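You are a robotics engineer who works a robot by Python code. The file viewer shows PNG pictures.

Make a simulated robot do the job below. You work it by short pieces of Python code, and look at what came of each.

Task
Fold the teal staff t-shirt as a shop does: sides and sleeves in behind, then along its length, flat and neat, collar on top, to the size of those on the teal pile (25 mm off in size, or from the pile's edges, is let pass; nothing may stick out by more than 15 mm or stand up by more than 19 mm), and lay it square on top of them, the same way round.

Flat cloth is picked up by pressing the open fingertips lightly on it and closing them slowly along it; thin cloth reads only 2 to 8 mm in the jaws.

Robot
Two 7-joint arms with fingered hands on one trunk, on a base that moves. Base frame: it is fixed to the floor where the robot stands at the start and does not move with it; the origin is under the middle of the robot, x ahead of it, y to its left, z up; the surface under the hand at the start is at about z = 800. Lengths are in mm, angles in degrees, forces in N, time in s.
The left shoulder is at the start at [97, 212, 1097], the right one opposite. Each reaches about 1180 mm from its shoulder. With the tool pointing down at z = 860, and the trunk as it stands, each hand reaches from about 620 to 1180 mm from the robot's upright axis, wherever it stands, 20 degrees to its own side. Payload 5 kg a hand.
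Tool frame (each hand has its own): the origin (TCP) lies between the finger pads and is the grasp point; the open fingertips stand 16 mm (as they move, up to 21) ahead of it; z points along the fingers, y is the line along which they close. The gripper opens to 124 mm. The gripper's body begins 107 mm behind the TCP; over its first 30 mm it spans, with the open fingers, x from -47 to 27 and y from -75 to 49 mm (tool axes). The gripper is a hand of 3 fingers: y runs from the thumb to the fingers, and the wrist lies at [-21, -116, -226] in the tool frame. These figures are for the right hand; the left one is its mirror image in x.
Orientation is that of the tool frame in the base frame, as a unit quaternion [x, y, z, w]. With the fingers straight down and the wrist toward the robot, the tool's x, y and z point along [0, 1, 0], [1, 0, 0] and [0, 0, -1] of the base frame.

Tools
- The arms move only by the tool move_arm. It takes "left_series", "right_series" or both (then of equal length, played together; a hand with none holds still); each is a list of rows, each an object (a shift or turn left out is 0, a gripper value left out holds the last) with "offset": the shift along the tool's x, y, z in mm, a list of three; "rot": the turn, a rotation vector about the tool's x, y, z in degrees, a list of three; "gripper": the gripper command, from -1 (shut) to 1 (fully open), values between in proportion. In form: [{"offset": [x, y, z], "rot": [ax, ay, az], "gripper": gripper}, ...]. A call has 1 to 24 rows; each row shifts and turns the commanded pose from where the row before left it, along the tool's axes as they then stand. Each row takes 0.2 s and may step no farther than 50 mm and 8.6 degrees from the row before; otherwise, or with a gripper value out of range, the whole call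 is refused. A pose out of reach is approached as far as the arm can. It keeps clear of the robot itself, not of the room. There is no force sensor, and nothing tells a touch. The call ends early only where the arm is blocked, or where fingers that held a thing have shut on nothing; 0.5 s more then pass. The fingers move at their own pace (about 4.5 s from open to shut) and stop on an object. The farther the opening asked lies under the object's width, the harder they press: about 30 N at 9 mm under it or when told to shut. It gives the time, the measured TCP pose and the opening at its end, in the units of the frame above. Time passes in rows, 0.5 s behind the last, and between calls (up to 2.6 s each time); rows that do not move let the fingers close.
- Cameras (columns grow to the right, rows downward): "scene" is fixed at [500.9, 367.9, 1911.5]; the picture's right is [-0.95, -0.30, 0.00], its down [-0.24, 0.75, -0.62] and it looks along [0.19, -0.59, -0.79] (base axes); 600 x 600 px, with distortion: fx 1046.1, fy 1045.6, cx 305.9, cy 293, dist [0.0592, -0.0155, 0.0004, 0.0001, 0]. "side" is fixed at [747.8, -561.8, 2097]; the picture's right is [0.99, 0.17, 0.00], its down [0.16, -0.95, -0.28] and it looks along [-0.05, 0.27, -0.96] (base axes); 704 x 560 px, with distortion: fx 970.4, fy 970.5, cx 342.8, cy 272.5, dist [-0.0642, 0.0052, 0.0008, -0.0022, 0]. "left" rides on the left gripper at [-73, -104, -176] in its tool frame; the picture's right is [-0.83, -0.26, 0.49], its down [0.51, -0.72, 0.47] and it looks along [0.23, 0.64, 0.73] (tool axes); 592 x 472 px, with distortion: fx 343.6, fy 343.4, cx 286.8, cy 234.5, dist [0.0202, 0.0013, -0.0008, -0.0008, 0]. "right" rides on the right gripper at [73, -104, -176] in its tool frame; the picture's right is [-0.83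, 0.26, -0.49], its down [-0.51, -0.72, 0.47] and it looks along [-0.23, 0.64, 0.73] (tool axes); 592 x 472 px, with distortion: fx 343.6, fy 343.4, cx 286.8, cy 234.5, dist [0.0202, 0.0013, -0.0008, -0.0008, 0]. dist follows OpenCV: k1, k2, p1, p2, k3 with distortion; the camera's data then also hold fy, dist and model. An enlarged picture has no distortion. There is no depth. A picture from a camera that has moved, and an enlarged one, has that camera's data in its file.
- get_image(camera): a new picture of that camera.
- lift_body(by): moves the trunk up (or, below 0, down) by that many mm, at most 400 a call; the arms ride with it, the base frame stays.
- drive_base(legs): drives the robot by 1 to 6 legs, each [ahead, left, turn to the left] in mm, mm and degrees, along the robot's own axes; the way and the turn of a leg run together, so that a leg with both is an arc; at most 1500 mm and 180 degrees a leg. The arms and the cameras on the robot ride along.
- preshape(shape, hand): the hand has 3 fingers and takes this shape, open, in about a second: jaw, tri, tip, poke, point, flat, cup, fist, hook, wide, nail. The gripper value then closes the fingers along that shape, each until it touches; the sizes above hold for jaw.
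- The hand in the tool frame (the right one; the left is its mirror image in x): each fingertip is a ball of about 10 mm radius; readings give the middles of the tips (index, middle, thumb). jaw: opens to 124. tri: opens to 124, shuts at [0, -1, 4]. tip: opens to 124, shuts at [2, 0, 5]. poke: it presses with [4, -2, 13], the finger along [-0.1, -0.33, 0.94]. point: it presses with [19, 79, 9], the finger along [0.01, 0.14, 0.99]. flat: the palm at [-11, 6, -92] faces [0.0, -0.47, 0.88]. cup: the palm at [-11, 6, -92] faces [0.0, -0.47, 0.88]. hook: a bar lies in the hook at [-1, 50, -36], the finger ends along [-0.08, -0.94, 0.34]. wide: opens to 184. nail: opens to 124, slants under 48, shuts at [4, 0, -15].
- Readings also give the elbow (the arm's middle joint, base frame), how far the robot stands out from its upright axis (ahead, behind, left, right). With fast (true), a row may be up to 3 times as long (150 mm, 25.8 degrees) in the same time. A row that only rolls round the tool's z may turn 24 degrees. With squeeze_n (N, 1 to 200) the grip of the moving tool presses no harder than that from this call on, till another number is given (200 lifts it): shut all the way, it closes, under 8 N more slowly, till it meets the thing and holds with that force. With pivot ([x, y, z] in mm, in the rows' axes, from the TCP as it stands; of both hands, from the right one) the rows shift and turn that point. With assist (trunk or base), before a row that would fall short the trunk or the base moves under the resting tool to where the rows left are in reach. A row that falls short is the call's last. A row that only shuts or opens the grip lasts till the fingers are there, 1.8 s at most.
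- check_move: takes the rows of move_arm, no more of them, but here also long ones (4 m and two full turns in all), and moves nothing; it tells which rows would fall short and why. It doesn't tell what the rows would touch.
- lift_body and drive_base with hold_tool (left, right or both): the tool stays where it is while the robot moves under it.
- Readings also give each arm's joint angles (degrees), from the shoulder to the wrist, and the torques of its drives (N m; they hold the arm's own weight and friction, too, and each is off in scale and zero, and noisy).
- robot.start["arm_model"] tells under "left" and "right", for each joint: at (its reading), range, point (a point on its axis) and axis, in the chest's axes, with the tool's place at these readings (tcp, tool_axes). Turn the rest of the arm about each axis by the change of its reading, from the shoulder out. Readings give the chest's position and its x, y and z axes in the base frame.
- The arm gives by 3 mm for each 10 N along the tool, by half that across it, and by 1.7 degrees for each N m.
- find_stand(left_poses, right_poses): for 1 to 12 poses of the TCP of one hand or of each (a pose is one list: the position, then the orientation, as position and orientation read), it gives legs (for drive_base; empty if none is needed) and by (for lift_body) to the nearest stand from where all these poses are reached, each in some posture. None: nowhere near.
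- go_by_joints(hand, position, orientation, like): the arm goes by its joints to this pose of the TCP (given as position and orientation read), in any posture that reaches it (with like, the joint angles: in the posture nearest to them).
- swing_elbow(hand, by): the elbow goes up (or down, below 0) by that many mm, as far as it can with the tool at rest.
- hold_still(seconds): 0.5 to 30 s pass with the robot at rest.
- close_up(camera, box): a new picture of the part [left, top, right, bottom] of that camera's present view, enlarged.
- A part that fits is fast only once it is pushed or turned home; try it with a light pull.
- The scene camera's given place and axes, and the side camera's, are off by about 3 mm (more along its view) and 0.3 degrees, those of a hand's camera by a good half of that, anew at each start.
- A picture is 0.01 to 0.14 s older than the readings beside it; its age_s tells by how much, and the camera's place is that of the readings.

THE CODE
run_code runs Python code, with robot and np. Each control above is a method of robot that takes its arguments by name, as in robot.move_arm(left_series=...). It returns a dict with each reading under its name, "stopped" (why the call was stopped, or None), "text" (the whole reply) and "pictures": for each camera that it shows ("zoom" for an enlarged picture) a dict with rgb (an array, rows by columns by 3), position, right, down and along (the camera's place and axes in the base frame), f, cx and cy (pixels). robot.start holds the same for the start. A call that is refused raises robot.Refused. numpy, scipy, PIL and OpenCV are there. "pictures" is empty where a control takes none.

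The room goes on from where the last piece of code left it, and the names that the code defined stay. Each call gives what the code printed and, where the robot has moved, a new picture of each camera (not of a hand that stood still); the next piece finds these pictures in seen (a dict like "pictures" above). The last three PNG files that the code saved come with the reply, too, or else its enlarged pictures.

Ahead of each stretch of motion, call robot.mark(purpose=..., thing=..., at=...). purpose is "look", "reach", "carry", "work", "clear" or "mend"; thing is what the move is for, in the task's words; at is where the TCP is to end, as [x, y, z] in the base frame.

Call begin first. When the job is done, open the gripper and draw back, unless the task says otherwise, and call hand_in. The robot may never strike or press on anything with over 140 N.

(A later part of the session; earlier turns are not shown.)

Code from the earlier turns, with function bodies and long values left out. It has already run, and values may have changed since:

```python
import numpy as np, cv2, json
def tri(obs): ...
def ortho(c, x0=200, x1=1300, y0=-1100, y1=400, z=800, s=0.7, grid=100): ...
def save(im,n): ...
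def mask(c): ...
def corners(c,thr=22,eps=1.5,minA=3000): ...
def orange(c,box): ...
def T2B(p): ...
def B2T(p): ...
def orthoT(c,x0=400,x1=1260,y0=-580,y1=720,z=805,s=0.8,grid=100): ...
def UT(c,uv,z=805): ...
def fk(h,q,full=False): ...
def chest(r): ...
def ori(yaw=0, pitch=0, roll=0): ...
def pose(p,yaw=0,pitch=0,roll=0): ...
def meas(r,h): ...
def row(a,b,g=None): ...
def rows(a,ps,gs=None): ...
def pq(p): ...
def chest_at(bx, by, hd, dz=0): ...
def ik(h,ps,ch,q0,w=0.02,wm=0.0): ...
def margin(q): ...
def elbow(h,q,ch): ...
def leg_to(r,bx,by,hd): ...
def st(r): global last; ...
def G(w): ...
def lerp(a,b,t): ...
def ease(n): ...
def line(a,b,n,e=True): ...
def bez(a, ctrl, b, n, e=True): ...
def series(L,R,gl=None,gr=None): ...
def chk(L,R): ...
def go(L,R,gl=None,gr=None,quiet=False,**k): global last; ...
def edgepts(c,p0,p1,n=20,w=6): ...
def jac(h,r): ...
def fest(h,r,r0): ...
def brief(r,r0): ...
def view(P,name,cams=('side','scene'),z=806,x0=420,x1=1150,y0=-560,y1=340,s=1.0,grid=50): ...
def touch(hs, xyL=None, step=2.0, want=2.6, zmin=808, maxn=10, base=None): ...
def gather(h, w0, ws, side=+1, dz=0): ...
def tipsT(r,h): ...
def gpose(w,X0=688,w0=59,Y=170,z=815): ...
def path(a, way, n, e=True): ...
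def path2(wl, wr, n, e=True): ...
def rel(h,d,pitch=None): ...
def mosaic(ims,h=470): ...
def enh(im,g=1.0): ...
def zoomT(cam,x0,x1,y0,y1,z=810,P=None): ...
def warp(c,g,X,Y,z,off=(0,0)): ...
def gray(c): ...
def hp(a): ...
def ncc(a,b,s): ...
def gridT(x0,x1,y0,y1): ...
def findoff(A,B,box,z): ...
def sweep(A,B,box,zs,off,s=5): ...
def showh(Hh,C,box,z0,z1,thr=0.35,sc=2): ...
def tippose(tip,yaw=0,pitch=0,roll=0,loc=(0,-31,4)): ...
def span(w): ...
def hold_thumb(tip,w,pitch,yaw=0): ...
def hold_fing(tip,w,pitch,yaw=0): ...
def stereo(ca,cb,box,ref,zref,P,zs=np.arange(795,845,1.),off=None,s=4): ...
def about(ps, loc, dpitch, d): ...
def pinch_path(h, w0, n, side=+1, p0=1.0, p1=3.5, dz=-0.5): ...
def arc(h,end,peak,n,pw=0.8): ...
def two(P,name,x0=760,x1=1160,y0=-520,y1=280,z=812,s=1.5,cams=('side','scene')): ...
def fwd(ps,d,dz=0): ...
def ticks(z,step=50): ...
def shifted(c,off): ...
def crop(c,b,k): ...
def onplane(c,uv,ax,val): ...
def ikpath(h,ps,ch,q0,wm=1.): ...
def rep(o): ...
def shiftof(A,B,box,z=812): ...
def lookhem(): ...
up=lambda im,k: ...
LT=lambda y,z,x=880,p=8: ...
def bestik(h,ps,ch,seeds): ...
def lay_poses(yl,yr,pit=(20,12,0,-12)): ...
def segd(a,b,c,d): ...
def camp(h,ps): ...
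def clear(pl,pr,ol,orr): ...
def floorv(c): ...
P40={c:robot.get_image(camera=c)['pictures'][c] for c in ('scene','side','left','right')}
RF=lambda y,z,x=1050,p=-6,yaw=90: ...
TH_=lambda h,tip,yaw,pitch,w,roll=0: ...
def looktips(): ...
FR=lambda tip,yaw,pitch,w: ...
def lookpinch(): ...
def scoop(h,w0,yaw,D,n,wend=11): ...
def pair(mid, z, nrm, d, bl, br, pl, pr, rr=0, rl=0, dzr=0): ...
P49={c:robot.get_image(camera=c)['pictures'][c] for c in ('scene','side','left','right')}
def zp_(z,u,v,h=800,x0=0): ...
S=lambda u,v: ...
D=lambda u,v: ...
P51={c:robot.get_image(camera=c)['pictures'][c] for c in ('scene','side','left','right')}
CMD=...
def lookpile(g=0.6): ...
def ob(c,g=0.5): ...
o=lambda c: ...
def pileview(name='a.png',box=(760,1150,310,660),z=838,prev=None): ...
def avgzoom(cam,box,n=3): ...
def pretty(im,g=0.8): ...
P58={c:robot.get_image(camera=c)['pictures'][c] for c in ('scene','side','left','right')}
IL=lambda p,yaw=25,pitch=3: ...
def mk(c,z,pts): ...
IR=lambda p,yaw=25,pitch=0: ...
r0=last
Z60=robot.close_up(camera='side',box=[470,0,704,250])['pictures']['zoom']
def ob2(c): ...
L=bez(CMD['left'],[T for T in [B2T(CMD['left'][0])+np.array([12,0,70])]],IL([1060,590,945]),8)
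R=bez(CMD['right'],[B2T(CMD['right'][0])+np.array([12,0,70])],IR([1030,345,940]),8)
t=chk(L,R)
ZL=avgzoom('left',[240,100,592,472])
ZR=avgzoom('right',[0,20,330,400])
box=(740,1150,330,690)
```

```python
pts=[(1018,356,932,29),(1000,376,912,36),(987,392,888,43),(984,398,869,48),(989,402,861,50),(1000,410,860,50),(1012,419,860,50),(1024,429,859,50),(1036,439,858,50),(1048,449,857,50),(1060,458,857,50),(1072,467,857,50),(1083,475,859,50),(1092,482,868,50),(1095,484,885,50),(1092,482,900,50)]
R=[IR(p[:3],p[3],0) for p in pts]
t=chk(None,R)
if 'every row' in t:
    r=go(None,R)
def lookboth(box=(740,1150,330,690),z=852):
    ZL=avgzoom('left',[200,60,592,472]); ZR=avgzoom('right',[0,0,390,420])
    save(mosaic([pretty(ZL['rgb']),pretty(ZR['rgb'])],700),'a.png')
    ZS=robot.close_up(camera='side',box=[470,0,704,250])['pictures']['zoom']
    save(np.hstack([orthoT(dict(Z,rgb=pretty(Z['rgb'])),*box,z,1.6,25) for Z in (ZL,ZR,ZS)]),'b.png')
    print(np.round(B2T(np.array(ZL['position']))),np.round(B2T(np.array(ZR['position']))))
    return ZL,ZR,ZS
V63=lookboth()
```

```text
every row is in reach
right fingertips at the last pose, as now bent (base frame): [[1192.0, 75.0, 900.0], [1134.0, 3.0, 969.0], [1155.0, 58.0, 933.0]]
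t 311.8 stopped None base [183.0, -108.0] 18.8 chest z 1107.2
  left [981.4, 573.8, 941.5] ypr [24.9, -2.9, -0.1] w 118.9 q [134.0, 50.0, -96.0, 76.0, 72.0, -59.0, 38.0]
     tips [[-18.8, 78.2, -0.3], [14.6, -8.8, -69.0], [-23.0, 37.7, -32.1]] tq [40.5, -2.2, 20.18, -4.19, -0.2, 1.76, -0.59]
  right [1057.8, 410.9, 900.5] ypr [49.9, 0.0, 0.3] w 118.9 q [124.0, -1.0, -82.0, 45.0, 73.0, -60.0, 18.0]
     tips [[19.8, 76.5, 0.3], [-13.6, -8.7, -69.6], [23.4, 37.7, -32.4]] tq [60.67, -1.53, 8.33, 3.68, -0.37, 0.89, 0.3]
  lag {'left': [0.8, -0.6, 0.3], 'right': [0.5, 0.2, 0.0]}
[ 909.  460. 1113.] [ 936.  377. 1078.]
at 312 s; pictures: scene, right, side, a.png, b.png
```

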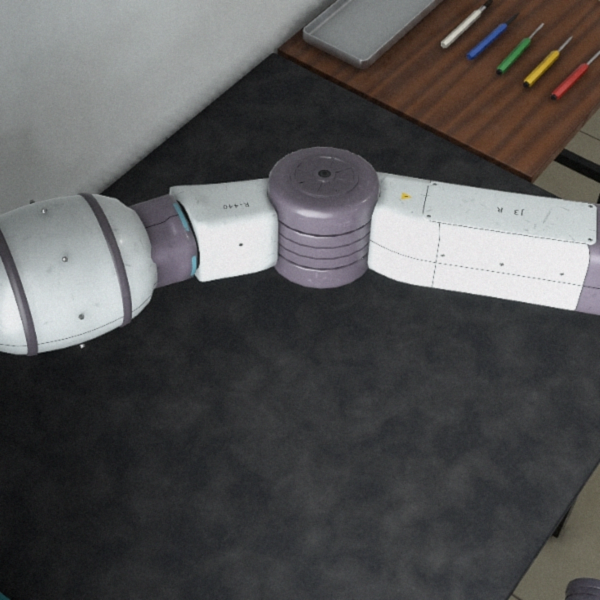

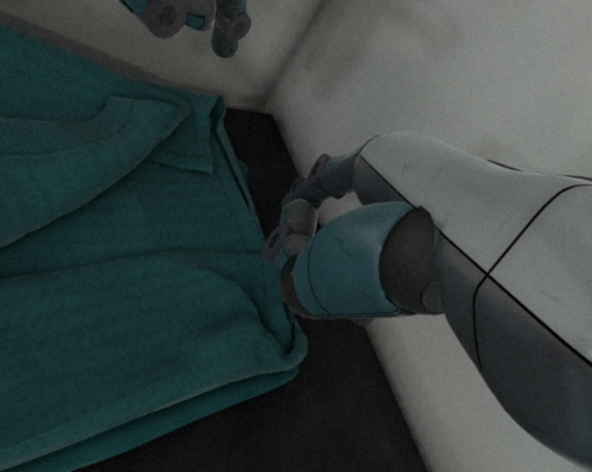

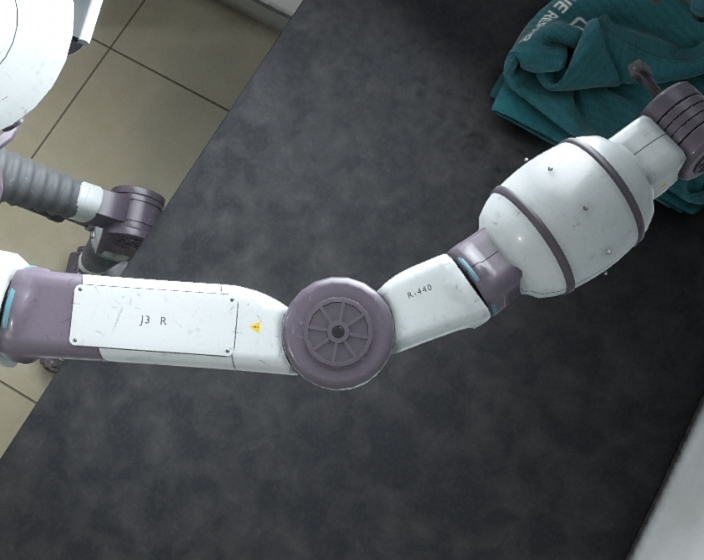

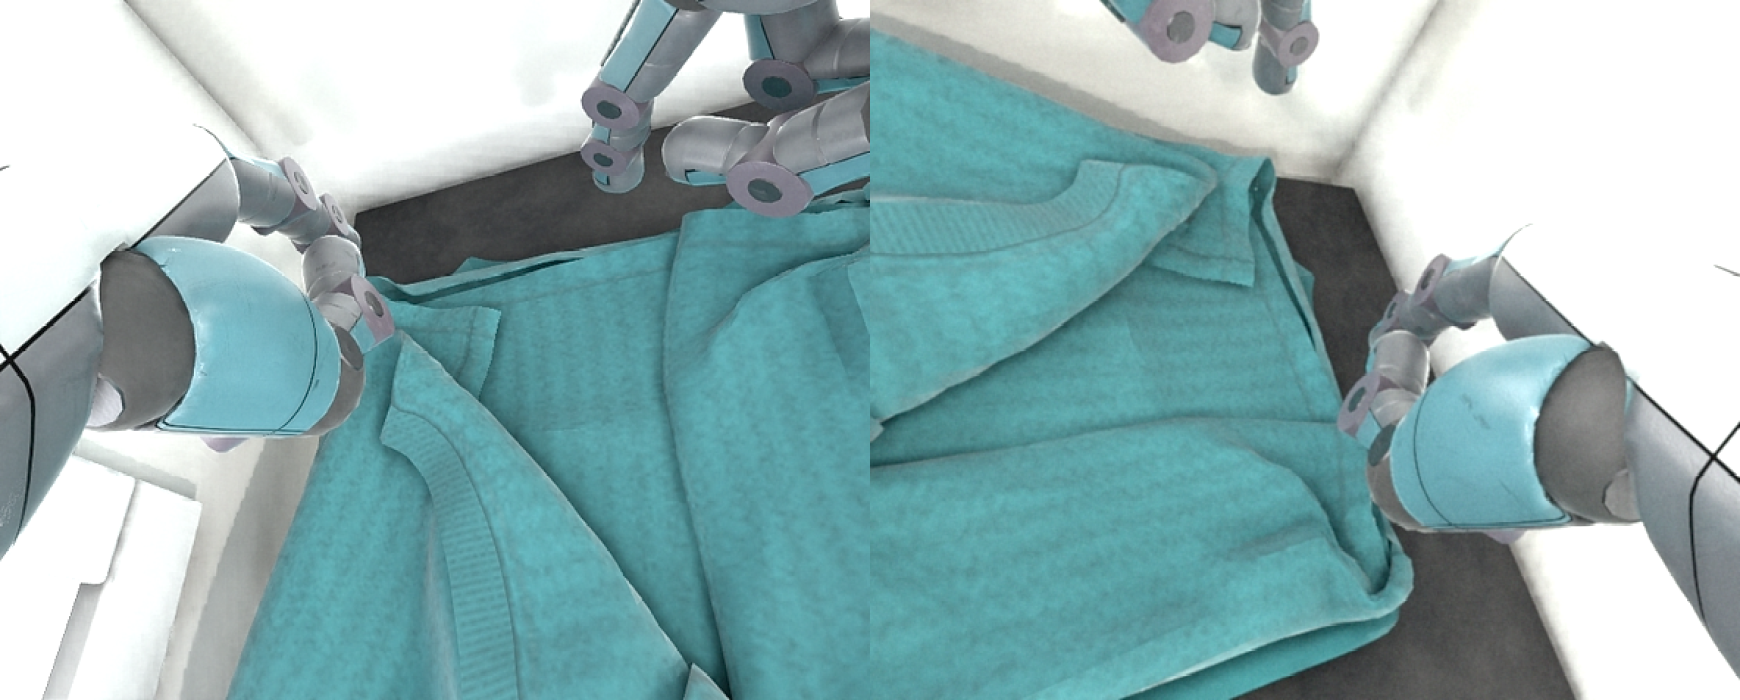

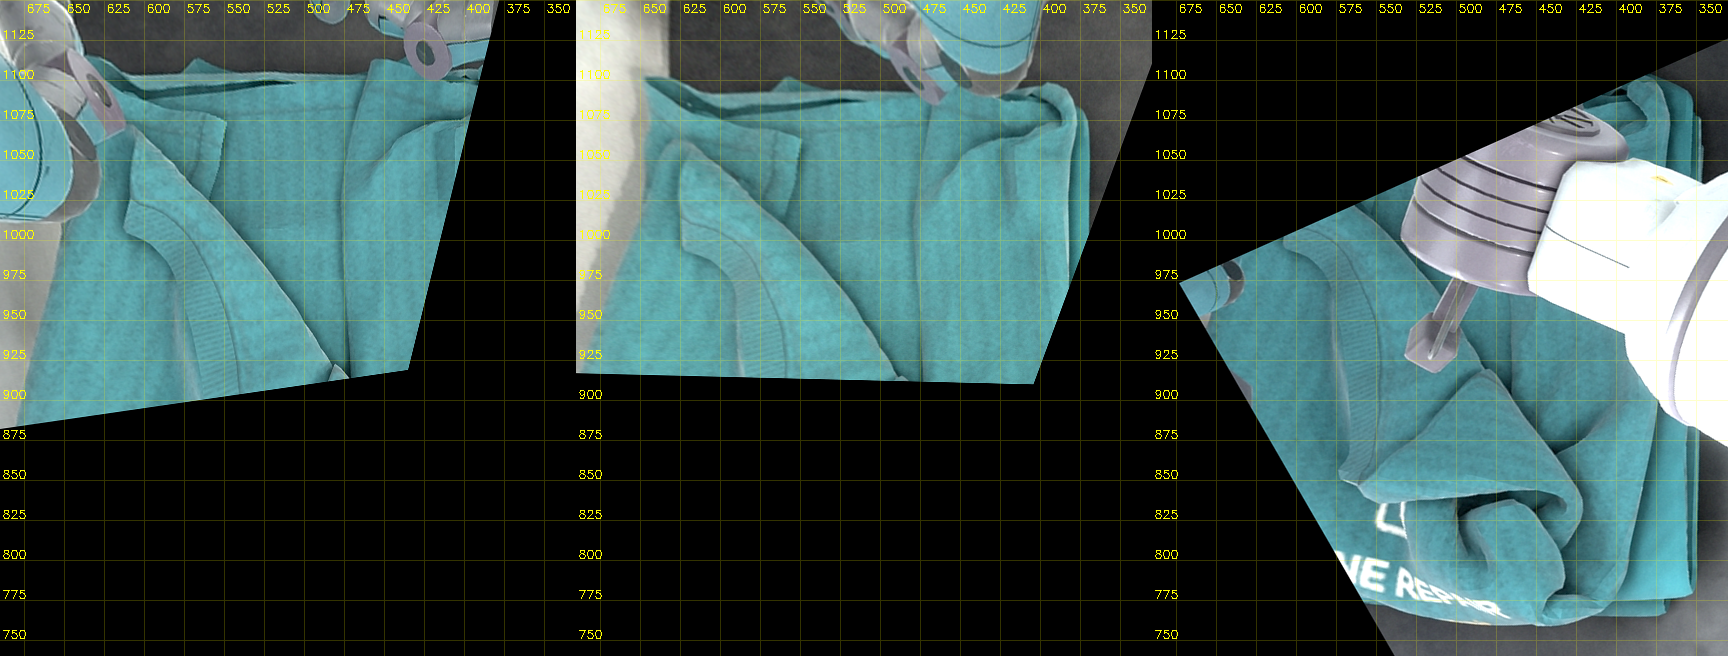

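```python
pts=[(1075,465,898,46),(1050,438,892,40),(1034,420,880,33),(1032,414,866,30),(1040,412,860,30),(1052,411,859,30),(1064,410,858,30),(1076,408,858,30),(1088,406,858,30),(1099,404,859,30),(1108,401,866,30),(1111,398,884,30)]
R=[IR(p[:3],p[3],0) for p in pts]
R+=bez(R[-1],[[1030,335,975]],pose([860,255,990],25,-4),9)
t=chk(None,R)
if 'every row' in t:
    r=go(None,R)
    robot.mark(purpose='mend',thing='teal staff t-shirt: its loose right shoulder',at=T2B([860,535,890]).tolist())
    r=robot.preshape(shape='jaw',hand='right'); r=robot.preshape(shape='jaw',hand='left'); st(r)
V64=lookboth()
```

```text
every row is in reach
right fingertips at the last pose, as now bent (base frame): [[971.0, -33.0, 985.0], [893.0, -72.0, 1059.0], [933.0, -32.0, 1020.0]]
t 316.6 stopped None base [183.0, -108.0] 18.8 chest z 1107.0
  left [981.6, 574.0, 941.2] ypr [24.9, -2.8, -0.2] w 118.9 q [135.0, 50.0, -97.0, 76.0, 73.0, -58.0, 38.0]
     tips [[-18.8, 78.2, -0.3], [14.6, -8.8, -69.0], [-23.0, 37.7, -32.1]] tq [39.57, -2.33, 18.81, -4.57, -0.19, 1.72, -0.36]
  right [861.1, 255.1, 989.4] ypr [25.1, 3.9, -0.2] w 118.9 q [134.0, 19.0, -84.0, 99.0, 67.0, -88.0, 74.0]
     tips [[19.8, 76.5, 0.3], [-13.6, -8.7, -69.6], [23.4, 37.7, -32.4]] tq [49.99, -0.25, 13.12, -1.78, -1.46, 0.42, 0.35]
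  lag {'left': [0.9, -0.4, 0.0], 'right': [1.1, 0.1, -0.6]}
t 318.7 stopped None base [183.0, -108.0] 18.8 chest z 1107.0
  left [981.5, 573.9, 941.4] ypr [24.9, -2.8, -0.2] w 114.1 q [135.0, 50.0, -97.0, 76.0, 73.0, -58.0, 38.0]
     tips [[-8.7, 71.4, 3.2], [17.0, 66.4, 4.8], [-1.3, -65.8, 3.5]] tq [40.21, -2.37, 23.06, -6.06, -0.15, 1.76, -0.56]
  right [861.0, 255.1, 989.4] ypr [25.1, 3.9, -0.2] w 117.5 q [134.0, 19.0, -84.0, 99.0, 67.0, -88.0, 74.0]
     tips [[9.2, 70.4, 3.7], [-16.1, 72.0, 4.9], [0.4, -71.9, 2.2]] tq [50.09, 0.59, 12.4, -2.06, -1.45, 0.4, 0.28]
[ 909.  460. 1113.] [ 747.  282. 1173.]
at 323 s; pictures: scene, right, side, a.png, b.png
```

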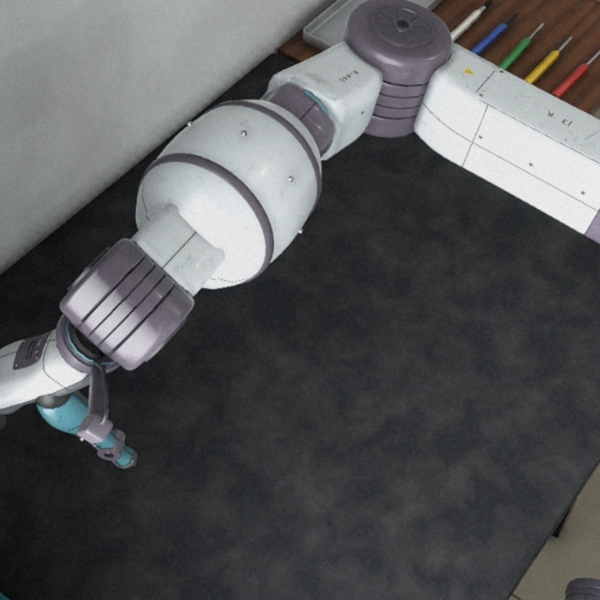

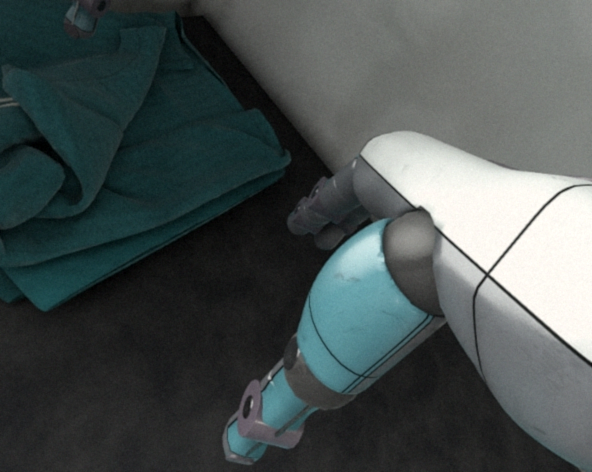

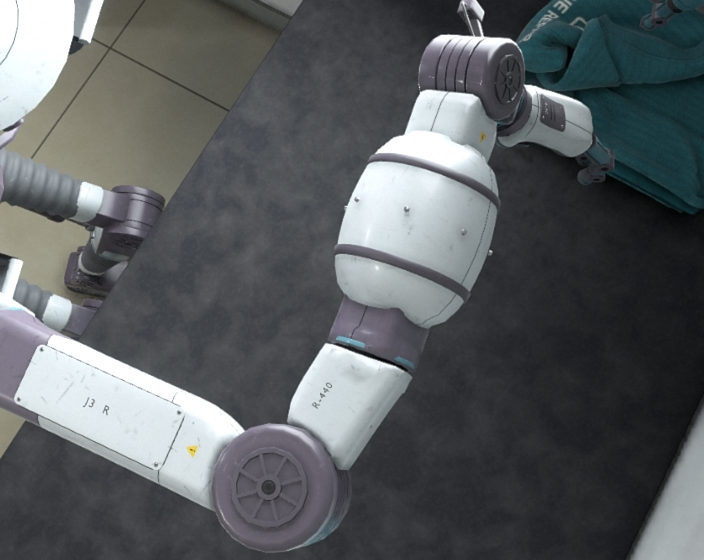

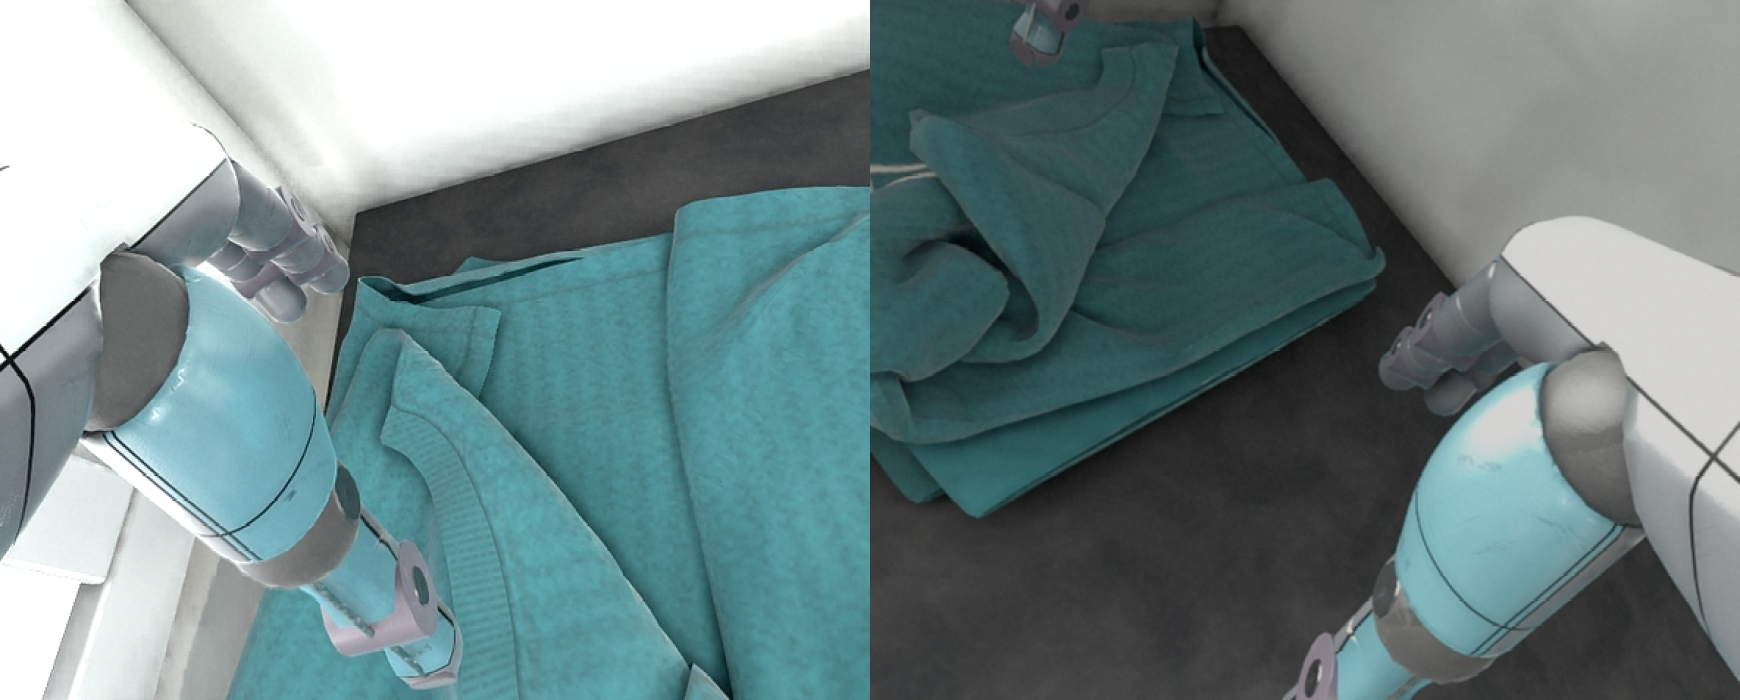

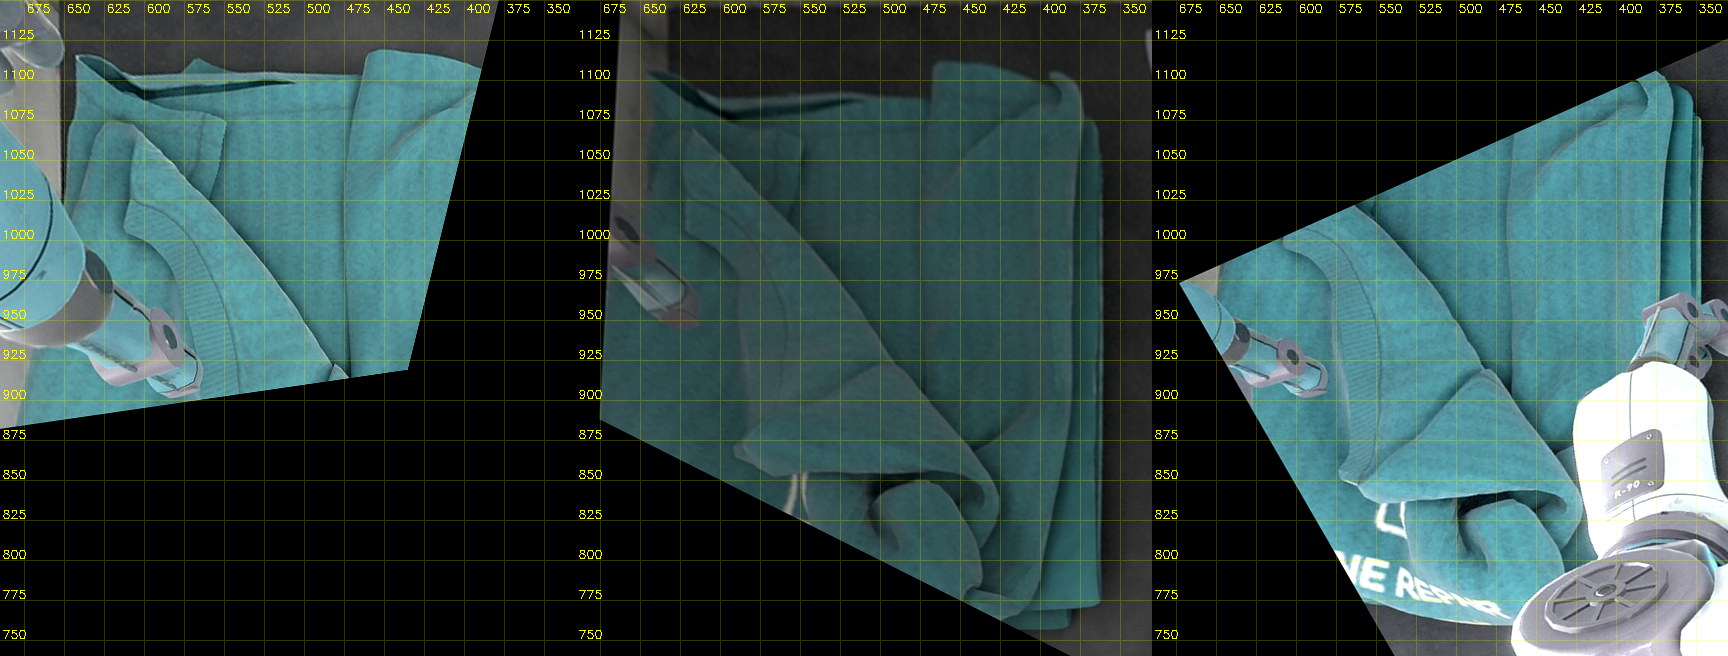

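```python
box=(770,960,410,620)
ZRr=avgzoom('right',[0,30,170,260]); ZSs=zoomT('side',*box,880)
off,q=findoff(ZRr,ZSs,(940,1000,420,460),850); print(off,q)
zs=np.arange(835,925,1.)
Hh,Cc=sweep(ZSs,ZRr,box,zs,(0,3),4)
save(np.hstack([showh(Hh,Cc,box,840,920,0.3,3.2)]+[orthoT(dict(Z,rgb=pretty(Z['rgb'])),*box,890,3.2,20) for Z in (ZSs,ZRr)]),'a.png')
ch=(np.array(last['chest position']),np.array(last['chest axes']).T)
rep(ikpath('left',[pose([920,550,950],12,0),pose([860,520,950],0,0),pose([855,520,885],0,0),pose([900,480,980],-20,0),pose([1020,410,980],-45,0),pose([1100,375,875],-60,0)],ch,last['left_joint angles'],wm=1))
```

```text
(np.float64(3.1029118597507477), np.float64(-6.401333600282669)) 0.7323172688484192
     [129, 57, -86, 84, 77, -63, 23] m 41 e 0.0 elbow [364, 578, 1117] wrist [802, 547, 1175]
     [124, 63, -78, 94, 82, -64, 13] m 46 e 0.0 elbow [311, 593, 1096] wrist [744, 541, 1175]
     [117, 64, -77, 95, 79, -60, 13] m 49 e 0.0 elbow [301, 594, 1068] wrist [739, 541, 1110]
     [121, 55, -70, 85, 92, -70, -11] m 45 e 0.0 elbow [374, 575, 1084] wrist [798, 540, 1205]
     [123, 34, -67, 57, 101, -79, -42] m 36 e 0.0 elbow [527, 485, 1088] wrist [953, 507, 1205]
     [124, 8, -64, 10, 101, -85, -79] m 8 e 0.7 elbow [651, 315, 1096] wrist [1060, 486, 1101]
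at 327 s; pictures: none, as the robot has not moved
```

```python
Hh,Cc=sweep(ZSs,ZRr,box,zs,(-3.1,6.4),4)
save(np.hstack([showh(Hh,Cc,box,840,920,0.3,2.6)]+[orthoT(dict(Z,rgb=pretty(Z['rgb'])),*box,890,2.6,20) for Z in (ZSs,ZRr)]),'a.png')
save(mosaic([pretty(ZRr['rgb']),pretty(ZSs['rgb'])],700),'b.png')
```

```text
at 327 s; pictures: a.png, b.png
```

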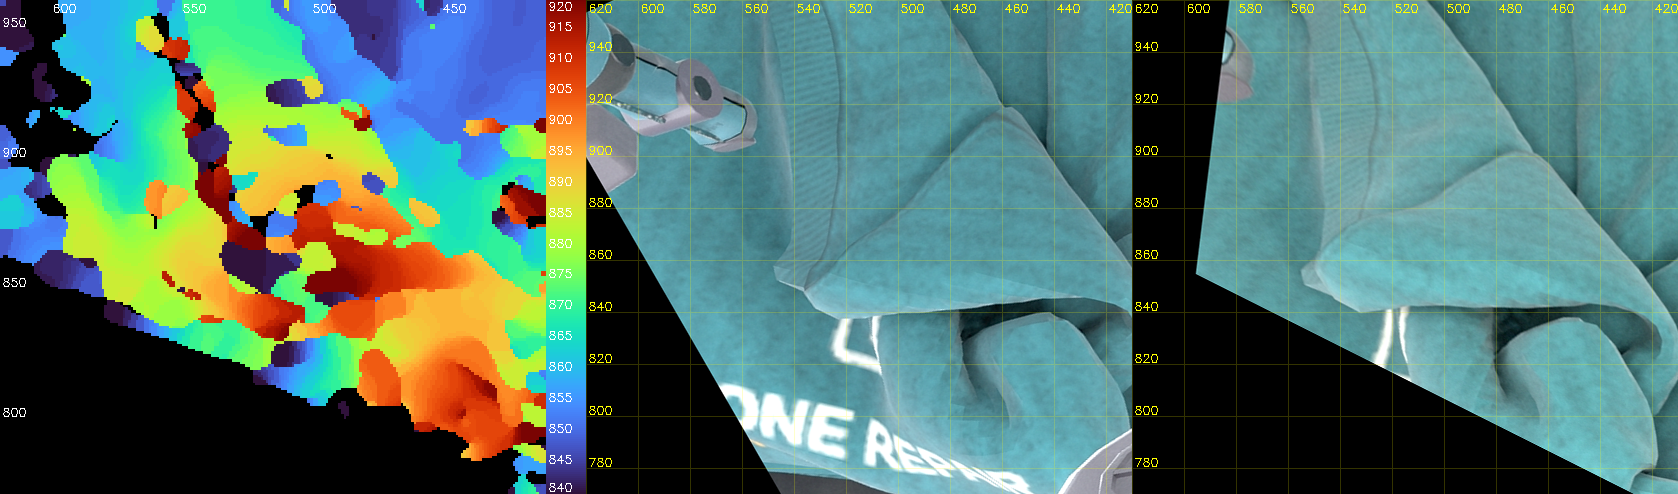

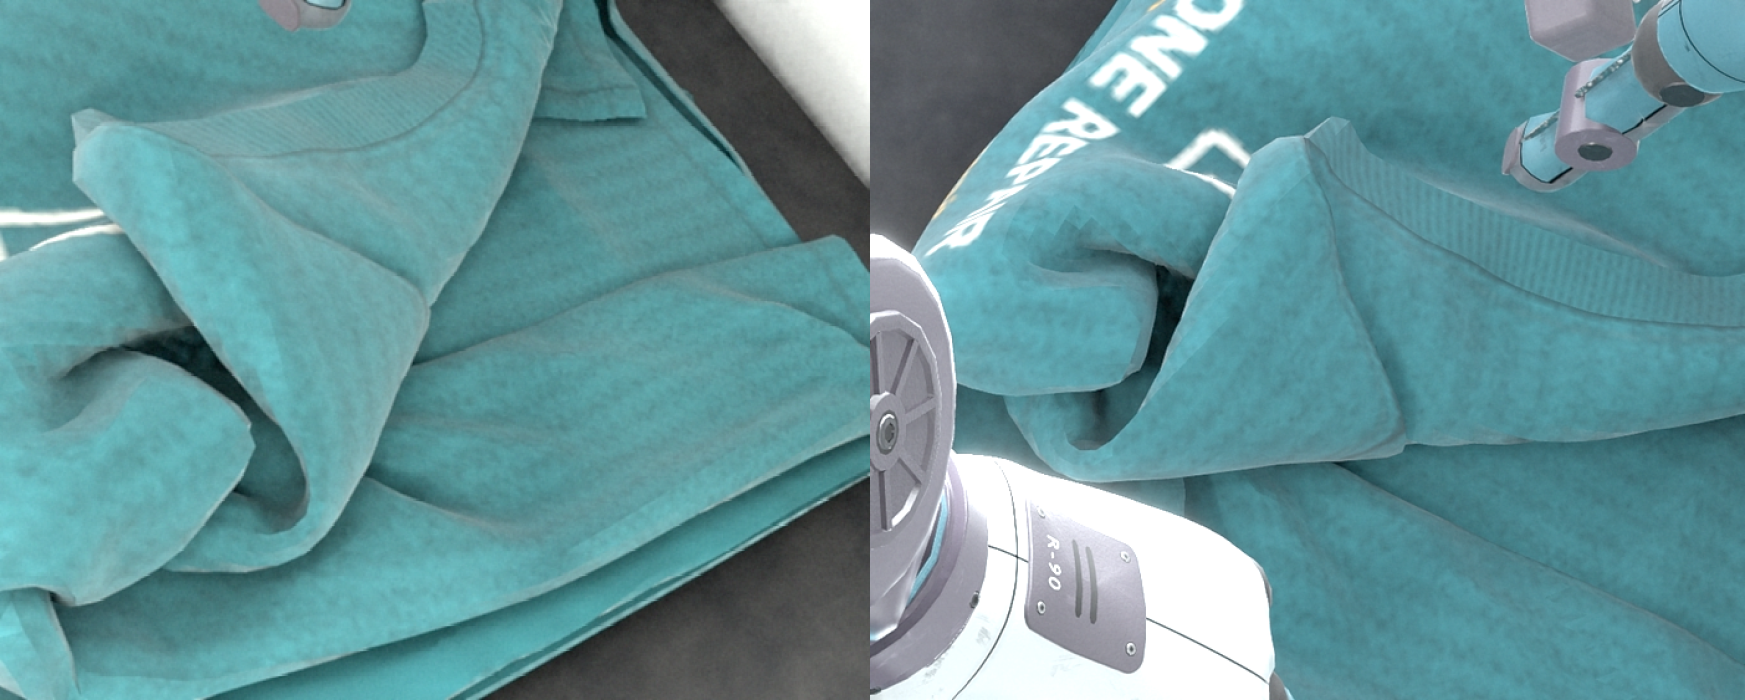

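```python
Pn=robot.get_image(camera='left')['pictures']['left']
save(mosaic([crop(P58['left'],[100,300,300,472],3),crop(Pn,[50,300,250,472],3),crop(P40['left'],[0,40,200,212],3)],516),'a.png')
```

```text
at 329 s; pictures: a.png
```

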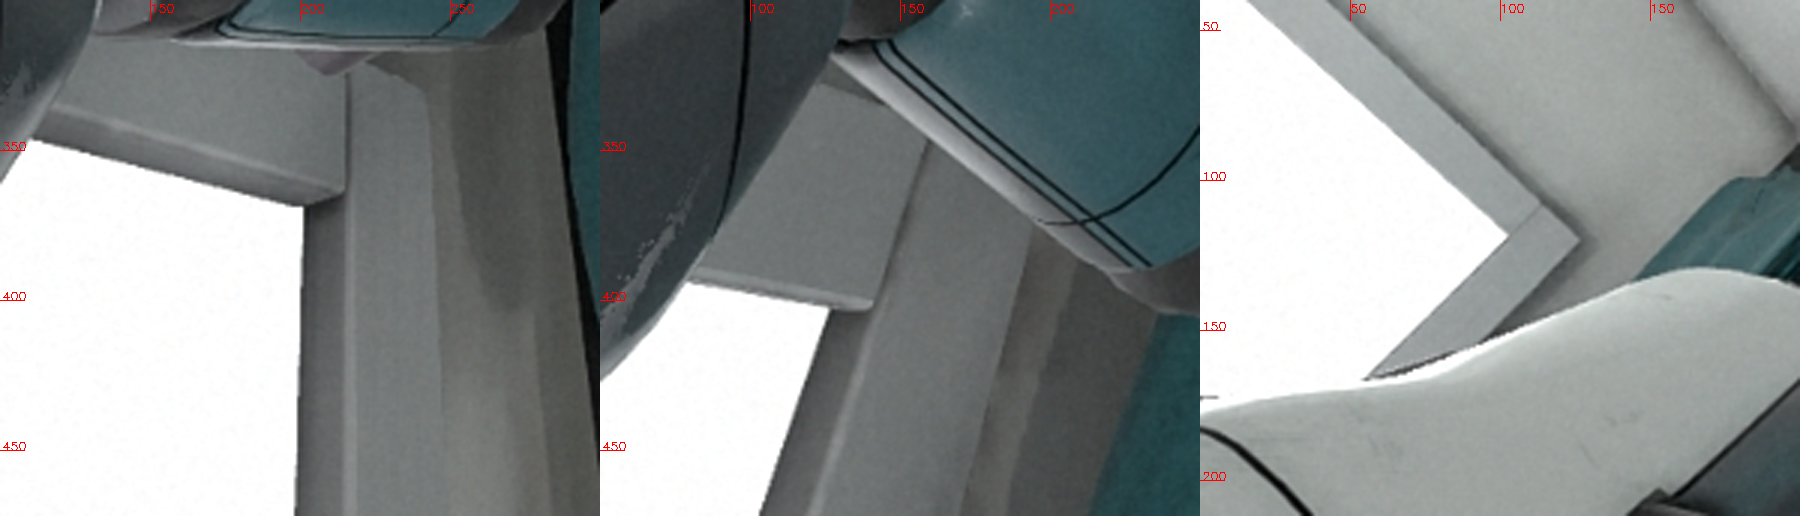

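```python
for nm,o in dict(frame=[(P58['left'],np.array([215,363.])),(Pn,np.array([141,401.])),(P40['left'],np.array([103,118.]))],pane=[(P58['left'],np.array([201,369.])),(Pn,np.array([126.5,403.])),(P40['left'],np.array([103,118.]))]).items():
    p,e=tri(o); print(nm,np.round(B2T(p)),e)
```

```text
frame [921. 694. 928.] [array([-0.2,  1.6]), array([0.4, 1.5]), array([ 0.4, -0.7])]
pane [921. 713. 925.] [array([-0.3,  1.6]), array([ 1.5, -1.1]), array([-0.1, -0.3])]
at 329 s; pictures: none, as the robot has not moved
```

```python
L=bez(CMD['left'],[[915,545,975]],pose([855,508,955],-20,0),14)
wl=[max(44,114-5.5*(i+1)) for i in range(14)]
t=chk(L,None)
if 'every row' in t:
    r=go(L,None,wl,None); print(np.round(B2T(r['left_elbow'])),r['stands out'])
ZL2=avgzoom('left',[240,200,592,472]); ZR2=avgzoom('right',[0,0,170,230])
save(mosaic([pretty(ZL2['rgb']),pretty(ZR2['rgb'])],650),'a.png')
Hh,Cc=sweep(ZL2,ZSs,box,zs,(-3,0),4)
save(np.hstack([showh(Hh,Cc,box,840,920,0.3,2.6)]+[orthoT(dict(Z,rgb=pretty(Z['rgb'])),*box,900,2.6,20) for Z in (ZL2,ZSs)]),'b.png')
```

```text
every row is in reach
left fingertips at the last pose, as now bent (base frame): [[1027.0, 129.0, 952.0], [1043.0, 147.0, 950.0], [923.0, 228.0, 953.0]]
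t 334.4 stopped None base [183.0, -108.0] 18.8 chest z 1107.8
  left [855.7, 507.8, 955.5] ypr [-19.9, 0.0, 0.3] w 43.7 q [132.0, 63.0, -88.0, 89.0, 101.0, -61.0, -14.0]
     tips [[-9.1, 30.8, 5.4], [16.8, 30.4, 4.7], [-0.9, -32.8, 3.9]] tq [32.28, -2.64, 21.26, -3.62, 0.69, 1.66, -0.51]
  right [861.0, 255.1, 989.4] ypr [25.1, 3.9, -0.2] w 117.5 q [133.0, 19.0, -84.0, 99.0, 67.0, -88.0, 74.0]
     tips [[9.2, 70.4, 3.7], [-16.1, 72.0, 4.9], [0.4, -71.9, 2.2]] tq [49.95, -0.87, 11.46, -1.09, -1.59, 0.24, 0.32]
  lag {'left': [0.7, -0.2, 0.5], 'right': [1.0, 0.1, -0.6]}
[ 315.  591. 1123.] [910.0, 300.0, 700.0, 410.0]
at 337 s; pictures: scene, left, side, a.png, b.png
```

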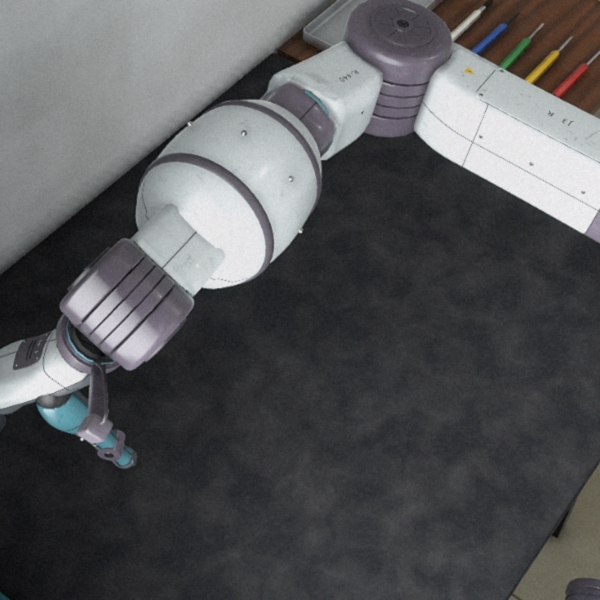

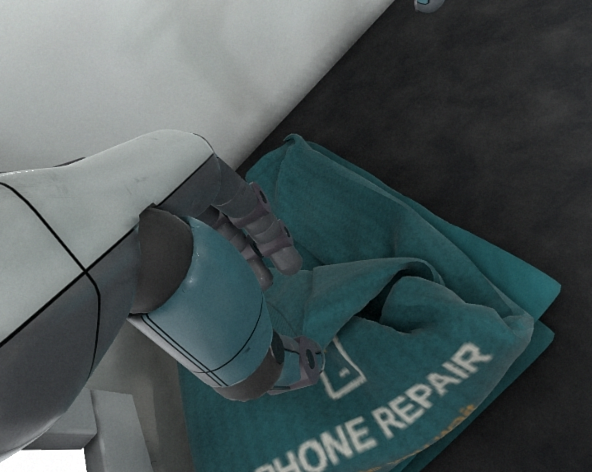

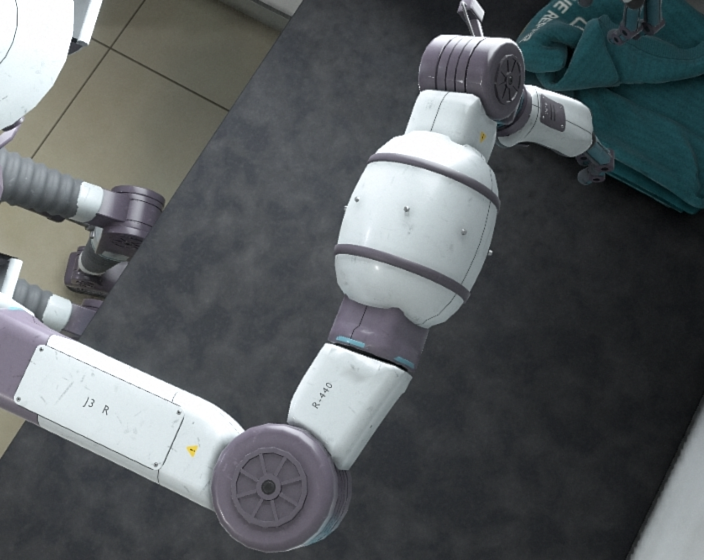

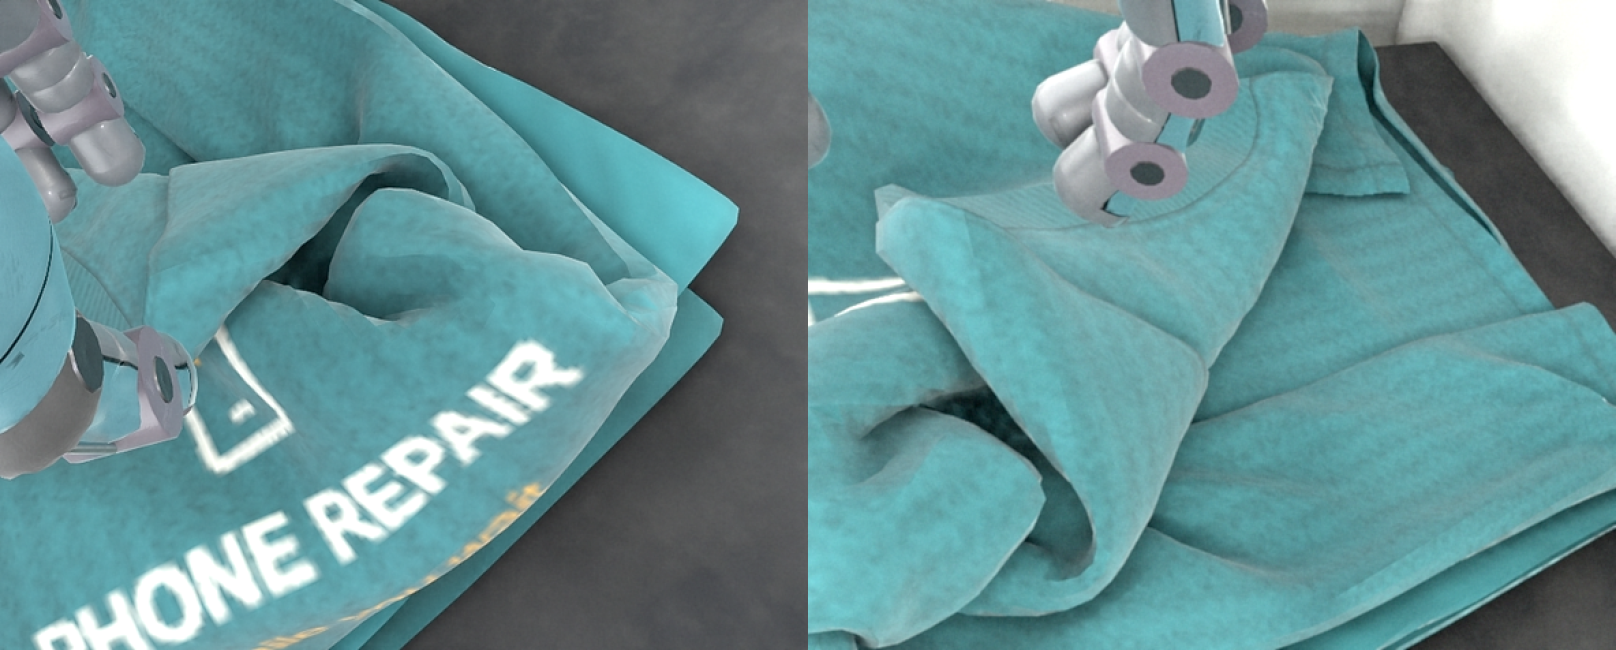

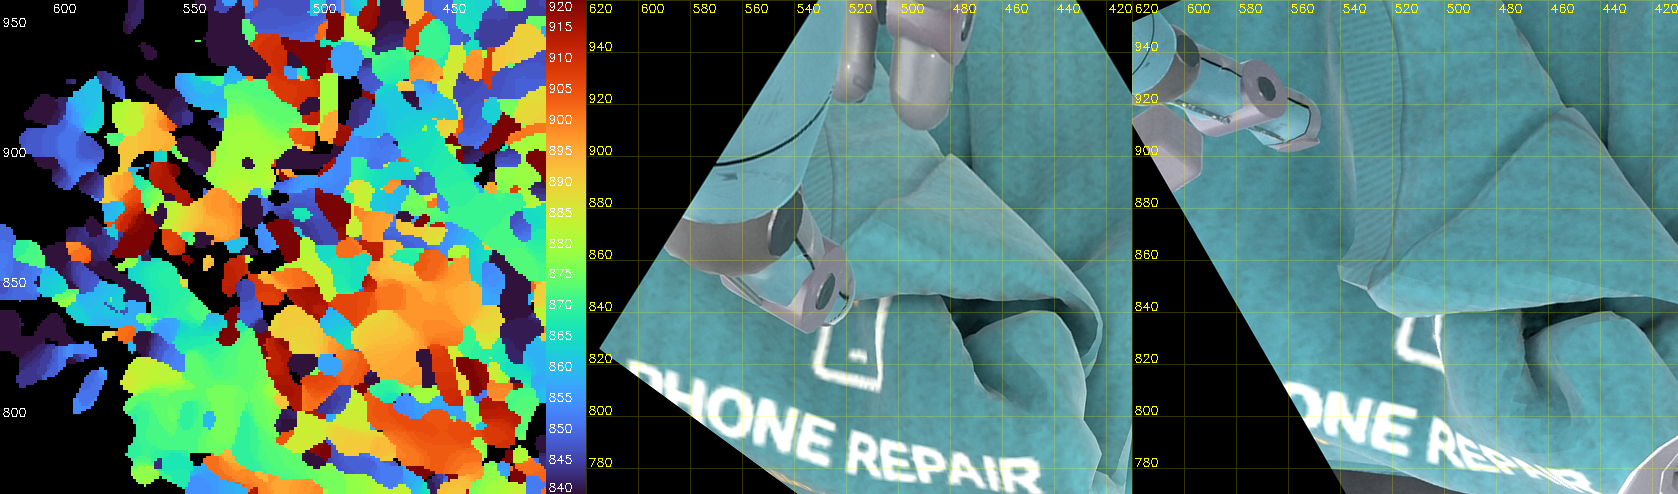

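```python
g=pose([862,510,901],-20,7)
L=line(CMD['left'],g,5)+[g]*10
wl=[44]*4+list(np.linspace(44,0,10)[1:])+[0,0]
t=chk(L,None)
if 'every row' in t:
    robot.mark(purpose='reach',thing='teal staff t-shirt: its loose right shoulder',at=g[0].tolist())
    r=go(L,None,wl,None); print(np.round(B2T(r['left_elbow'])),tipsT(last,'left'))
ZL2=avgzoom('left',[220,180,520,420]); ZR2=avgzoom('right',[0,0,170,230])
save(mosaic([pretty(ZL2['rgb']),pretty(ZR2['rgb'])],650),'a.png')
```

```text
every row is in reach
left fingertips at the last pose, as now bent (base frame): [[1004.0, 153.0, 900.0], [1020.0, 171.0, 900.0], [961.0, 201.0, 893.0]]
t 343.6 stopped None base [183.0, -108.0] 18.8 chest z 1109.0
  left [862.8, 510.0, 901.6] ypr [-19.8, -7.0, 0.1] w 6.9 q [125.0, 65.0, -88.0, 91.0, 102.0, -49.0, -17.0]
     tips [[-9.5, 12.7, 3.9], [15.4, 10.5, 3.3], [-0.4, -5.1, -0.2]] tq [31.19, 0.31, 20.32, -3.87, 0.95, 1.95, -0.55]
  right [861.0, 255.1, 989.4] ypr [25.1, 3.9, -0.2] w 117.5 q [133.0, 19.0, -84.0, 99.0, 67.0, -88.0, 74.0]
     tips [[9.2, 70.4, 3.7], [-16.1, 72.0, 4.9], [0.4, -71.9, 2.2]] tq [51.2, 0.39, 12.73, -2.01, -1.45, 0.27, 0.27]
  lag {'left': [0.8, -0.0, 0.6], 'right': [1.0, 0.1, -0.6]}
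[ 293.  596. 1097.] [[871.9 496.6 899.3]
 [878.2 520.8 899.6]
 [857.9 511.3 901.2]]
at 347 s; pictures: scene, left, side, a.png
```

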